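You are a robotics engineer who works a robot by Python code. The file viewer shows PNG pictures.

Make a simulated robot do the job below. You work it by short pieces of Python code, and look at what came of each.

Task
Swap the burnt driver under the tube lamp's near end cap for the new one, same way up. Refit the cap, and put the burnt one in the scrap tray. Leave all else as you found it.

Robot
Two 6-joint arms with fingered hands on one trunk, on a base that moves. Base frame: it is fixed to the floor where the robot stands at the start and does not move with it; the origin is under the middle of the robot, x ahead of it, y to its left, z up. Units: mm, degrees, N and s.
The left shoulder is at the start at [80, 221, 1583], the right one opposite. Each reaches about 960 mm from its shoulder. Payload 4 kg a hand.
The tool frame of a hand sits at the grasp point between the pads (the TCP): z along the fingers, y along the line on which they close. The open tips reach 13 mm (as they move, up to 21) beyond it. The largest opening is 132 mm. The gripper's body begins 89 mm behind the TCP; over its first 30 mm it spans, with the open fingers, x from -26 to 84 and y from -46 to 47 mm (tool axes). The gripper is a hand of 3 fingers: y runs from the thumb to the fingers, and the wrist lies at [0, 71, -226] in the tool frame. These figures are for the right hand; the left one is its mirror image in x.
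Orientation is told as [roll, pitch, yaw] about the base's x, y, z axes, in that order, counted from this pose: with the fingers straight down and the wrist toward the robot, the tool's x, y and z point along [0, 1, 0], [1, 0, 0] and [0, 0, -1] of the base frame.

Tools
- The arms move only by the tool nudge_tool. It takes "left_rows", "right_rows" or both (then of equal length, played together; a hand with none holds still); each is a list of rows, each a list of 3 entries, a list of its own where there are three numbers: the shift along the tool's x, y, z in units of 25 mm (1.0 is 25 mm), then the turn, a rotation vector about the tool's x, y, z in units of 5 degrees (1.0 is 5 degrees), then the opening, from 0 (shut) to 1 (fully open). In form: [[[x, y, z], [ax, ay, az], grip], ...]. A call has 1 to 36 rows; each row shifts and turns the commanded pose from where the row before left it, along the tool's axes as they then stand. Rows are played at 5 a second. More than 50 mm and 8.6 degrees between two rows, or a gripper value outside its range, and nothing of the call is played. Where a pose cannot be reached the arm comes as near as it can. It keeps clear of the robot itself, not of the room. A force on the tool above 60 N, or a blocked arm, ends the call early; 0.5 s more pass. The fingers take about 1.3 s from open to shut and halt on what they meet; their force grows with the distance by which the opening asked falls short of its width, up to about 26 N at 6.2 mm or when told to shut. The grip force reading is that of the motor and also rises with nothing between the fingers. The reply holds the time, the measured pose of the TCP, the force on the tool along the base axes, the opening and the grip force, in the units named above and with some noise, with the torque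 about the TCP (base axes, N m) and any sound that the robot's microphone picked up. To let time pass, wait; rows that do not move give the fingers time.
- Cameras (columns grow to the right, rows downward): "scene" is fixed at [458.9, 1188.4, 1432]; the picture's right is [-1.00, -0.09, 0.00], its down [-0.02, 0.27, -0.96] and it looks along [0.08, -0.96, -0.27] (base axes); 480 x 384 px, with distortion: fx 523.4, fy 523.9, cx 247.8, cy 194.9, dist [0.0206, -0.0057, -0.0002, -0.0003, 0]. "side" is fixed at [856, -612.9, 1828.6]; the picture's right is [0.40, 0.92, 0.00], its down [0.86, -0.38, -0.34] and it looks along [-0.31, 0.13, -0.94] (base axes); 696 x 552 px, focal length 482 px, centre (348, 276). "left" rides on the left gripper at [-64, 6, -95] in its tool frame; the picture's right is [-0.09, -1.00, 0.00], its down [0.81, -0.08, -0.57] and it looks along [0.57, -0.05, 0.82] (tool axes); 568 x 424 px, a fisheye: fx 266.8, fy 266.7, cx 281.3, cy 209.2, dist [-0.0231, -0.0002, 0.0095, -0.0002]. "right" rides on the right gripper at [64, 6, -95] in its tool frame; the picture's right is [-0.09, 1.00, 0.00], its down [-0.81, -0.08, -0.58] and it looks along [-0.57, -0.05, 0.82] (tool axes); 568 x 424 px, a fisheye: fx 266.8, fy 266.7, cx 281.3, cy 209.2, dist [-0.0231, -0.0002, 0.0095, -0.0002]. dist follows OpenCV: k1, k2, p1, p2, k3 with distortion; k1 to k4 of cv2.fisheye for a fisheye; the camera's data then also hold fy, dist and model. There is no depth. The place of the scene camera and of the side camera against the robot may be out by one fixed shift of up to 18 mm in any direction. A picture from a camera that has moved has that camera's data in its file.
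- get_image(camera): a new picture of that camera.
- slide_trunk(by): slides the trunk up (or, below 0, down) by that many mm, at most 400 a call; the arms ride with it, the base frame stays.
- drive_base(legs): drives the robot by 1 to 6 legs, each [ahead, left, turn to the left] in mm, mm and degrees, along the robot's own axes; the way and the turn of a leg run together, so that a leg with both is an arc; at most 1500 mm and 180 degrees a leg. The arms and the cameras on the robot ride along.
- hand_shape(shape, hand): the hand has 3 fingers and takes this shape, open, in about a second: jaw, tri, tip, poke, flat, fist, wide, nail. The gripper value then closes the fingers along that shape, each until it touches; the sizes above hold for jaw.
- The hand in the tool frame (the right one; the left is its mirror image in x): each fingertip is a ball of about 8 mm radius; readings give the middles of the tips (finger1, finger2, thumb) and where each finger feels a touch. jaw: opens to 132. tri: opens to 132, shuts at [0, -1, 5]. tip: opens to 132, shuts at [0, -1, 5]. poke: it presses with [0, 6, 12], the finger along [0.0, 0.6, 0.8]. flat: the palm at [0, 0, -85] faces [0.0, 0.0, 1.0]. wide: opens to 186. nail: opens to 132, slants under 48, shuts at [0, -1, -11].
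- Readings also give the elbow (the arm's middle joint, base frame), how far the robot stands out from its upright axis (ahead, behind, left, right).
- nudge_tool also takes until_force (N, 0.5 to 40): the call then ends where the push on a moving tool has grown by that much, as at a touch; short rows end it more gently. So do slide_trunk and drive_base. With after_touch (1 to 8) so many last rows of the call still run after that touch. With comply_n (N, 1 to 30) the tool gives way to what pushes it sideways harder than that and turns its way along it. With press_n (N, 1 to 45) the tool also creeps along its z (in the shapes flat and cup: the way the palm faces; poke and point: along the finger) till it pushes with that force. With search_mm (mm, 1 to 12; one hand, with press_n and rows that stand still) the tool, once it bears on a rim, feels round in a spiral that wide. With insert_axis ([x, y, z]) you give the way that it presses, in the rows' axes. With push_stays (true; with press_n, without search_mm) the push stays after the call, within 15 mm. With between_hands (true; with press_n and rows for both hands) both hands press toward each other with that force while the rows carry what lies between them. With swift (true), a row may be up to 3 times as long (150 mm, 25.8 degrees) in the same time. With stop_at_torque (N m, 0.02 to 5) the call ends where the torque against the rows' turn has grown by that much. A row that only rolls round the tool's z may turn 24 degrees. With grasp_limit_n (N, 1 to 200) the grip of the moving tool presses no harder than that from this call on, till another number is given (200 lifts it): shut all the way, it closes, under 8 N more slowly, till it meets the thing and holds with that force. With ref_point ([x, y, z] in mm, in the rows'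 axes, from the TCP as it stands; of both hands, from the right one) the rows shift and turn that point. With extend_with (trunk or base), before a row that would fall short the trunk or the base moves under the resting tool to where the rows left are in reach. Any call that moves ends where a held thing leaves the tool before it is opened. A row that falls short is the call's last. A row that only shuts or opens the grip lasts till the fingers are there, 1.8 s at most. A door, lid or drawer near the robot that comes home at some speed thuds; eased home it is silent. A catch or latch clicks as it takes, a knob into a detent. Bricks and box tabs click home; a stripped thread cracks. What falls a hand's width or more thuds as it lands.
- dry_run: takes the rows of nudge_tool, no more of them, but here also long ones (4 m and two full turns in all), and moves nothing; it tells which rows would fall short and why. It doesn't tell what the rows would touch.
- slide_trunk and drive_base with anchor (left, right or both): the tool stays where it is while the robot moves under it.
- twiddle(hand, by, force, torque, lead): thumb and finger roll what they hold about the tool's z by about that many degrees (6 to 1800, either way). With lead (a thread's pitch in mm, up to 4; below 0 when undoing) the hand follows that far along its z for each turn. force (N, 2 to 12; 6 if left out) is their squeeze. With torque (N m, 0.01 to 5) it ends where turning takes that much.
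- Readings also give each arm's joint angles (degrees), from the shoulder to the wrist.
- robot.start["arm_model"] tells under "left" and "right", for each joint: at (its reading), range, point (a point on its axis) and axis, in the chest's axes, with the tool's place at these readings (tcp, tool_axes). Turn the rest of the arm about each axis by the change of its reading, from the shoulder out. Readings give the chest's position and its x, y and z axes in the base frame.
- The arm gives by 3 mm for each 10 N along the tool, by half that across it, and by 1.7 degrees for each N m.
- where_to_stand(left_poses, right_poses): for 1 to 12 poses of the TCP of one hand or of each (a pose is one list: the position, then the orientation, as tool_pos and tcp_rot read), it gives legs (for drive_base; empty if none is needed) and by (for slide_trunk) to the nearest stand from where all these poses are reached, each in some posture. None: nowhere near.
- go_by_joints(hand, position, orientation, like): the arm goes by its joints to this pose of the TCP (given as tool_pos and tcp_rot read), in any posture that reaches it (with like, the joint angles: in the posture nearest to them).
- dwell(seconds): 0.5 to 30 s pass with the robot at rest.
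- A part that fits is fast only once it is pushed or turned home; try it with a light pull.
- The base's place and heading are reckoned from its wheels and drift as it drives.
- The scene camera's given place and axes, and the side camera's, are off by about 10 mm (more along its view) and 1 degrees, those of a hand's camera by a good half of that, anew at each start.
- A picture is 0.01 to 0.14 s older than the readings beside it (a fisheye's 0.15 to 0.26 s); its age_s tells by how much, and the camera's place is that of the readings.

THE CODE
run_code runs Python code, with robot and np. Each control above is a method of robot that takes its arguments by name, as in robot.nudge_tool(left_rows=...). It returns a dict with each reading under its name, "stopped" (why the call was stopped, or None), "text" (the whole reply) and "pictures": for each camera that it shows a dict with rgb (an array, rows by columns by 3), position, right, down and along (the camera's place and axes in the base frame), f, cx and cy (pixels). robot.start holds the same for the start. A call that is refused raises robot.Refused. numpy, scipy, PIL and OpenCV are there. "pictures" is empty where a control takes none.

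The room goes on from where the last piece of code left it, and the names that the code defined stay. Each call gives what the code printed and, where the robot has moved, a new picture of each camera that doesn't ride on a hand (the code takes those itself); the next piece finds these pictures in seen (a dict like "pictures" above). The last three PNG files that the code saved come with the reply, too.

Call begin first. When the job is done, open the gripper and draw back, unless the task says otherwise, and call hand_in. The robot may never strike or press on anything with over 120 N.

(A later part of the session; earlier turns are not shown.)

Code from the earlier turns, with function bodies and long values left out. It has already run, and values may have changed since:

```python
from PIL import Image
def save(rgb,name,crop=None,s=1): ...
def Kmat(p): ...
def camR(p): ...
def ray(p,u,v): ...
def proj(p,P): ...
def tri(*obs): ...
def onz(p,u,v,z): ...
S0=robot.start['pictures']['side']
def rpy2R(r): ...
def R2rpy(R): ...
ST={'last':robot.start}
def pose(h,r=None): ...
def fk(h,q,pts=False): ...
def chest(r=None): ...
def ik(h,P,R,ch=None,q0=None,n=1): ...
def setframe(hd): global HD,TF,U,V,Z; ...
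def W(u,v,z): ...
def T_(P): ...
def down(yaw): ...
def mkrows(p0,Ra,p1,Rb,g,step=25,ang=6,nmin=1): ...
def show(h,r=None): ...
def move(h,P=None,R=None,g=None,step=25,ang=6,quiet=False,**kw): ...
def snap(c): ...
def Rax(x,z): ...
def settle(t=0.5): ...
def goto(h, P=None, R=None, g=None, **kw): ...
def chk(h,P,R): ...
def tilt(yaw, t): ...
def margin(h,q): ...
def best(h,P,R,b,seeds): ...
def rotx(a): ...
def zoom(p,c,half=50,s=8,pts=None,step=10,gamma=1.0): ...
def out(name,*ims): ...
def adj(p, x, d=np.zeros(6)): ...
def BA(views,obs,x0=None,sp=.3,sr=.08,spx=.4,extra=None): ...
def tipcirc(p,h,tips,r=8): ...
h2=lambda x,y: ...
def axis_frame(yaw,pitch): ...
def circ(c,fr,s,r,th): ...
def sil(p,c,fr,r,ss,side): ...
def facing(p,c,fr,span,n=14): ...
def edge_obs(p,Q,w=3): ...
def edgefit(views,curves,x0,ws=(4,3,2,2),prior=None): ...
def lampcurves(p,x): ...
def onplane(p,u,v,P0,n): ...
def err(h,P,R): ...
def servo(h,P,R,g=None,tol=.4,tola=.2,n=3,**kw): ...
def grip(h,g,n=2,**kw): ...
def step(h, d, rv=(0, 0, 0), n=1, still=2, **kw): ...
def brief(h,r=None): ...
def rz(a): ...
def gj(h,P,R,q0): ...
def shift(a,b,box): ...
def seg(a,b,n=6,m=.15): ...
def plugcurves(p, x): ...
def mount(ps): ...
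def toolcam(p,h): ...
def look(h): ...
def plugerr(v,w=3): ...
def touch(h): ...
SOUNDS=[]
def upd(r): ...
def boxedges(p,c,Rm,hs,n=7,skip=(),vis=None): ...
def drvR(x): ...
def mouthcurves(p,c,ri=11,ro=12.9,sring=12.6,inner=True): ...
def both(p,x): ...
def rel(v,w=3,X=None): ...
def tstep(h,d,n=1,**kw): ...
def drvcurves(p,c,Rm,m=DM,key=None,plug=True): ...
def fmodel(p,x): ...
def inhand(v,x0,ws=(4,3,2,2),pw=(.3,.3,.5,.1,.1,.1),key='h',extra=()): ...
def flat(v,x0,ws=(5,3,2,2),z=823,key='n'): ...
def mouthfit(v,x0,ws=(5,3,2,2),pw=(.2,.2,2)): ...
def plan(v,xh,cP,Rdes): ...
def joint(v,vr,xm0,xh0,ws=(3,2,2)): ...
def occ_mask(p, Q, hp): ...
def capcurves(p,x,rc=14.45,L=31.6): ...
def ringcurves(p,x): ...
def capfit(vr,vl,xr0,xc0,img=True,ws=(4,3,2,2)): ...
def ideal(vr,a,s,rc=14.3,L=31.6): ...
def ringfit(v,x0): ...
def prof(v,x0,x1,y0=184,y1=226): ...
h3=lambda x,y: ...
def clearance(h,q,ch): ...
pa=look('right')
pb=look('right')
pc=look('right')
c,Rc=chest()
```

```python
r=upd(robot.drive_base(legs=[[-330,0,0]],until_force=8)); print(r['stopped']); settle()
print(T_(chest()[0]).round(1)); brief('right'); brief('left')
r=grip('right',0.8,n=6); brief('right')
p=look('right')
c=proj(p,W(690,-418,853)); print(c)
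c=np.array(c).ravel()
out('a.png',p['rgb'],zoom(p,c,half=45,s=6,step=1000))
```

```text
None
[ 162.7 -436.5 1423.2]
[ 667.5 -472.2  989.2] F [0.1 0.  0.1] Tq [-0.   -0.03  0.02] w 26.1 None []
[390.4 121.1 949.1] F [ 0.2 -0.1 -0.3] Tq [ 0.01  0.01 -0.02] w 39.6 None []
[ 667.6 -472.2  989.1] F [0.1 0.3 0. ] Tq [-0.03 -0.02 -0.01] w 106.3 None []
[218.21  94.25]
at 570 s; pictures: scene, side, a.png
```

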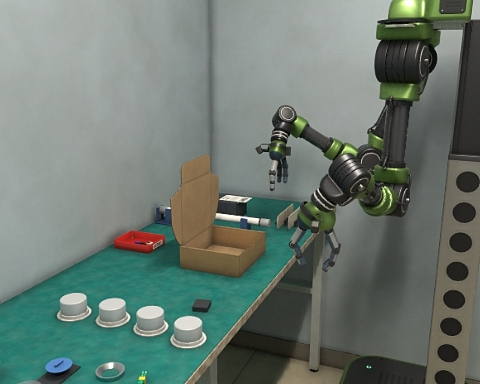

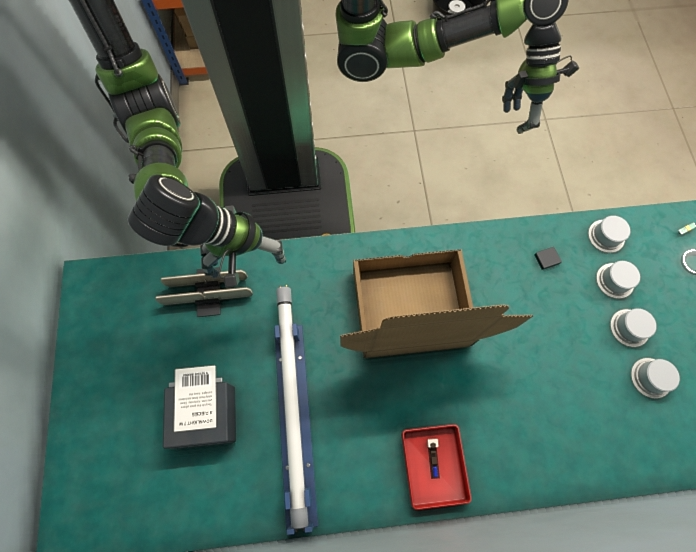

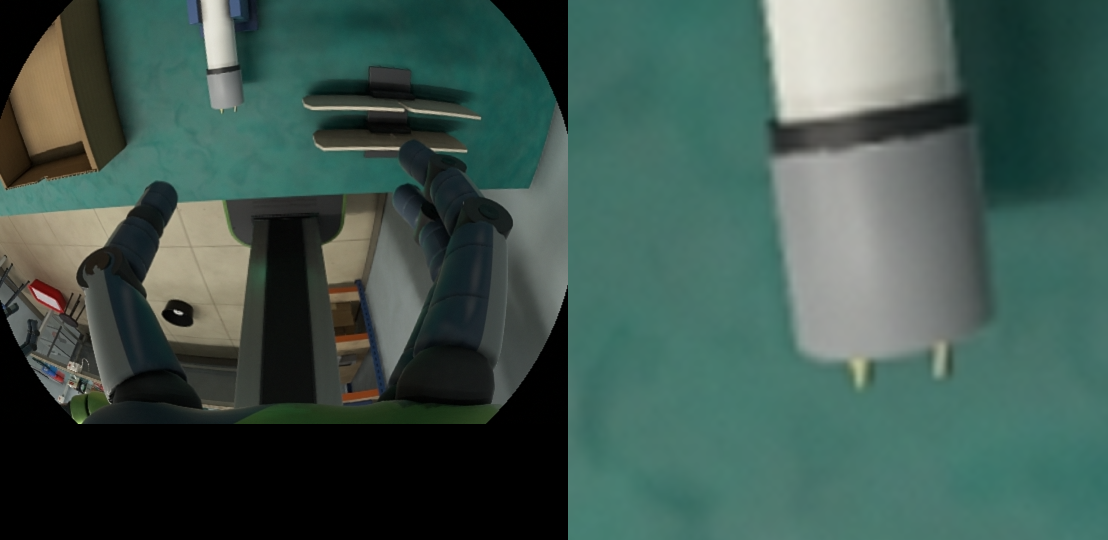

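```python
r=upd(robot.drive_base(legs=[[-60,0,0]],until_force=8)); print(r['stopped']); settle()
r=goto('right',W(540,-475,1030),down(-90),until_force=6)
r=grip('right',1.0,n=4); r=grip('left',1.0,n=7); brief('right'); brief('left')
S1=robot.get_image(camera='side')['pictures']['side']; C1=robot.get_image(camera='scene')['pictures']['scene']
g=lambda x: x['rgb'] if isinstance(x,dict) else x
a,b=g(S0),g(S1)
d=np.clip(np.abs(a.astype(int)-b.astype(int))*3,0,255).astype(np.uint8)
out('a.png',a,b); Image.fromarray(d).resize((1392,1104)).save('b.png')
out('c.png',zoom(a,(290,305),half=35,s=8,step=1000),zoom(b,(290,305),half=35,s=8,step=1000),zoom(a,(548,258),half=25,s=8,step=1000),zoom(b,(548,258),half=25,s=8,step=1000))
print(SOUNDS)
```

```text
None
right t 576.3 uvz [ 539.4 -476.4 1028.4] rpy [   0.1    0.  -107.6] F(uvz) [0.19 0.06 0.6 ] Tq [ 0.02 -0.02 -0.01] w 106.3 gf 0.1 q [ -18.8    9.4    0.   121.9   41.4 -111.1  129.4] STOP: None
[ 539.5 -476.4 1028.4] F [-0.1  0.   0. ] Tq [-0.02  0.02 -0.03] w 131.8 None []
[331.2 123.5 948.6] F [0.  0.  0.1] Tq [-0.01  0.04 -0.01] w 131.1 None []
[(423.7, 'heard: snap')]
at 581 s; pictures: scene, side, a.png, b.png, c.png
```

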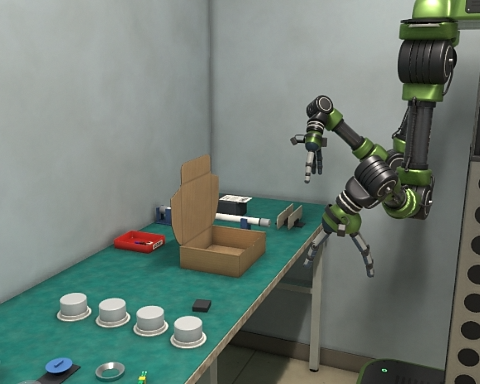

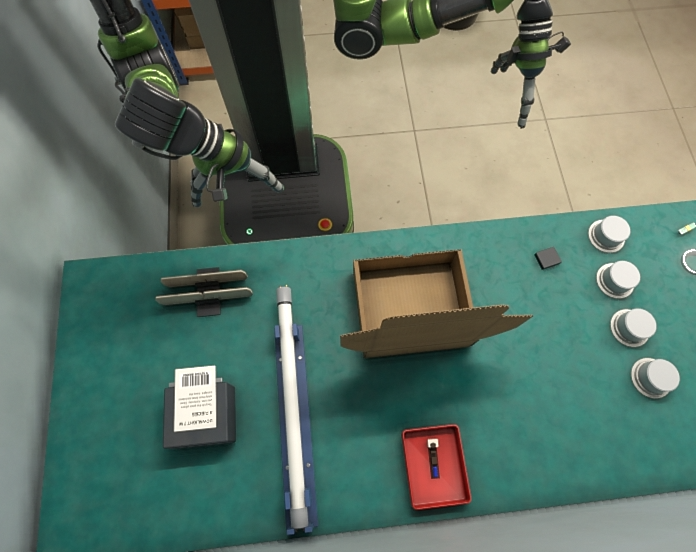

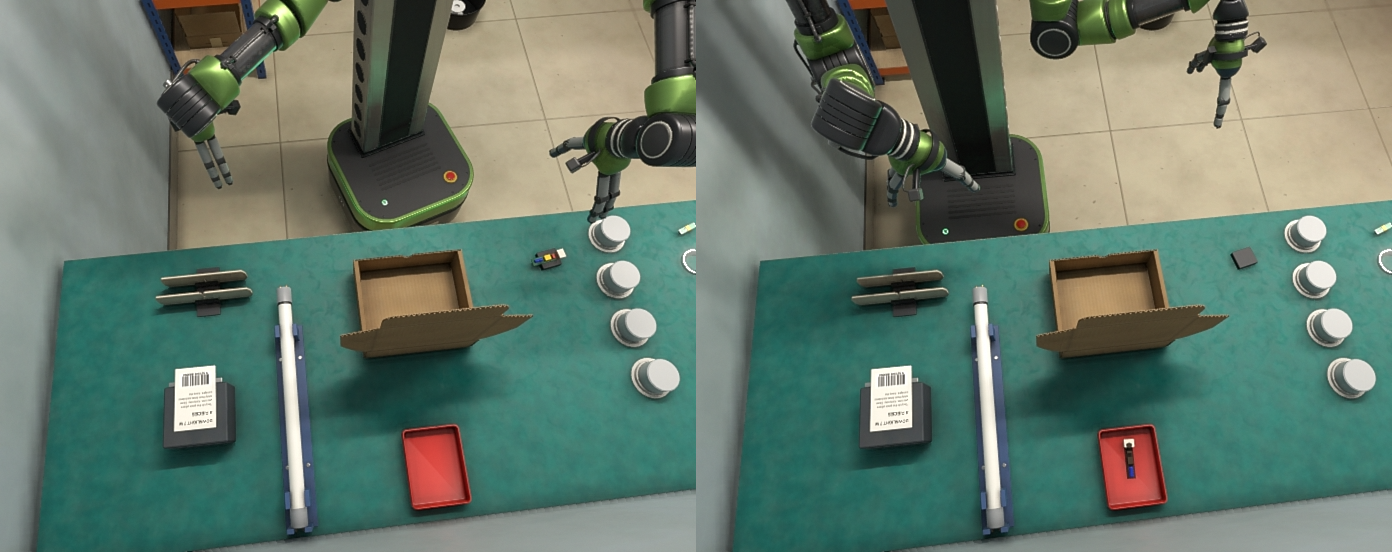

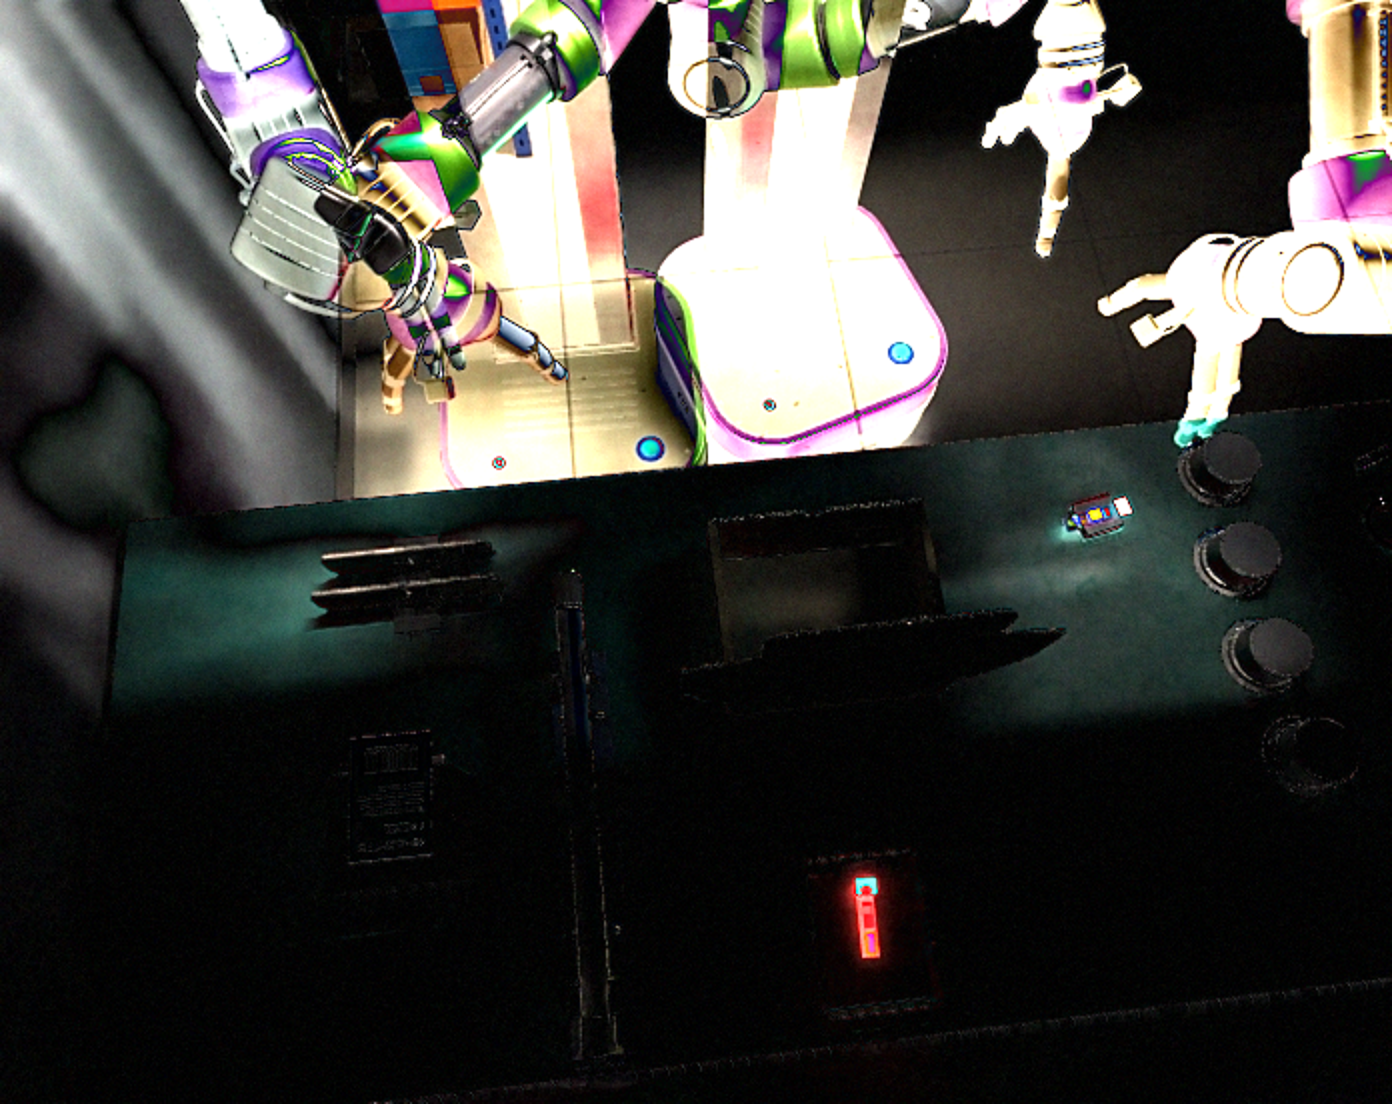

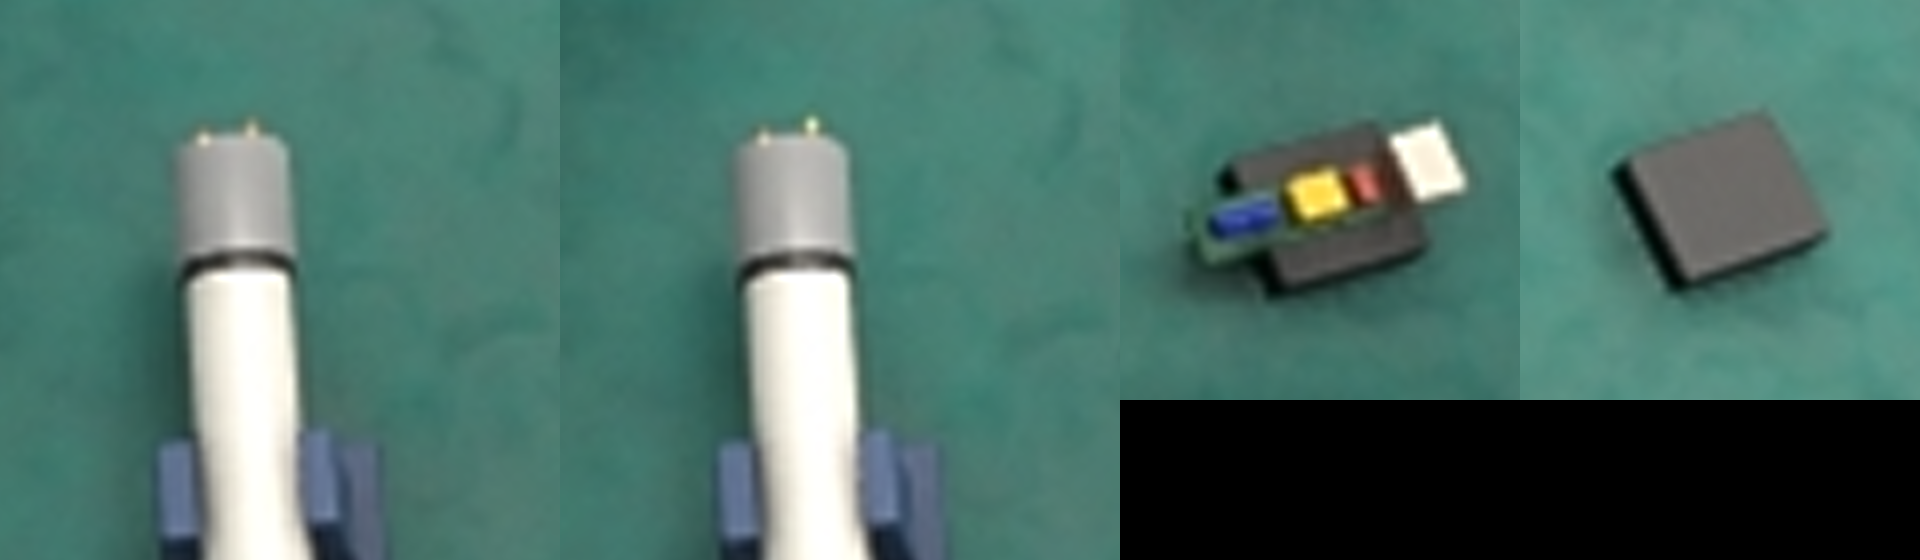

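Request:
hand_in()

```text
Handed in.
```

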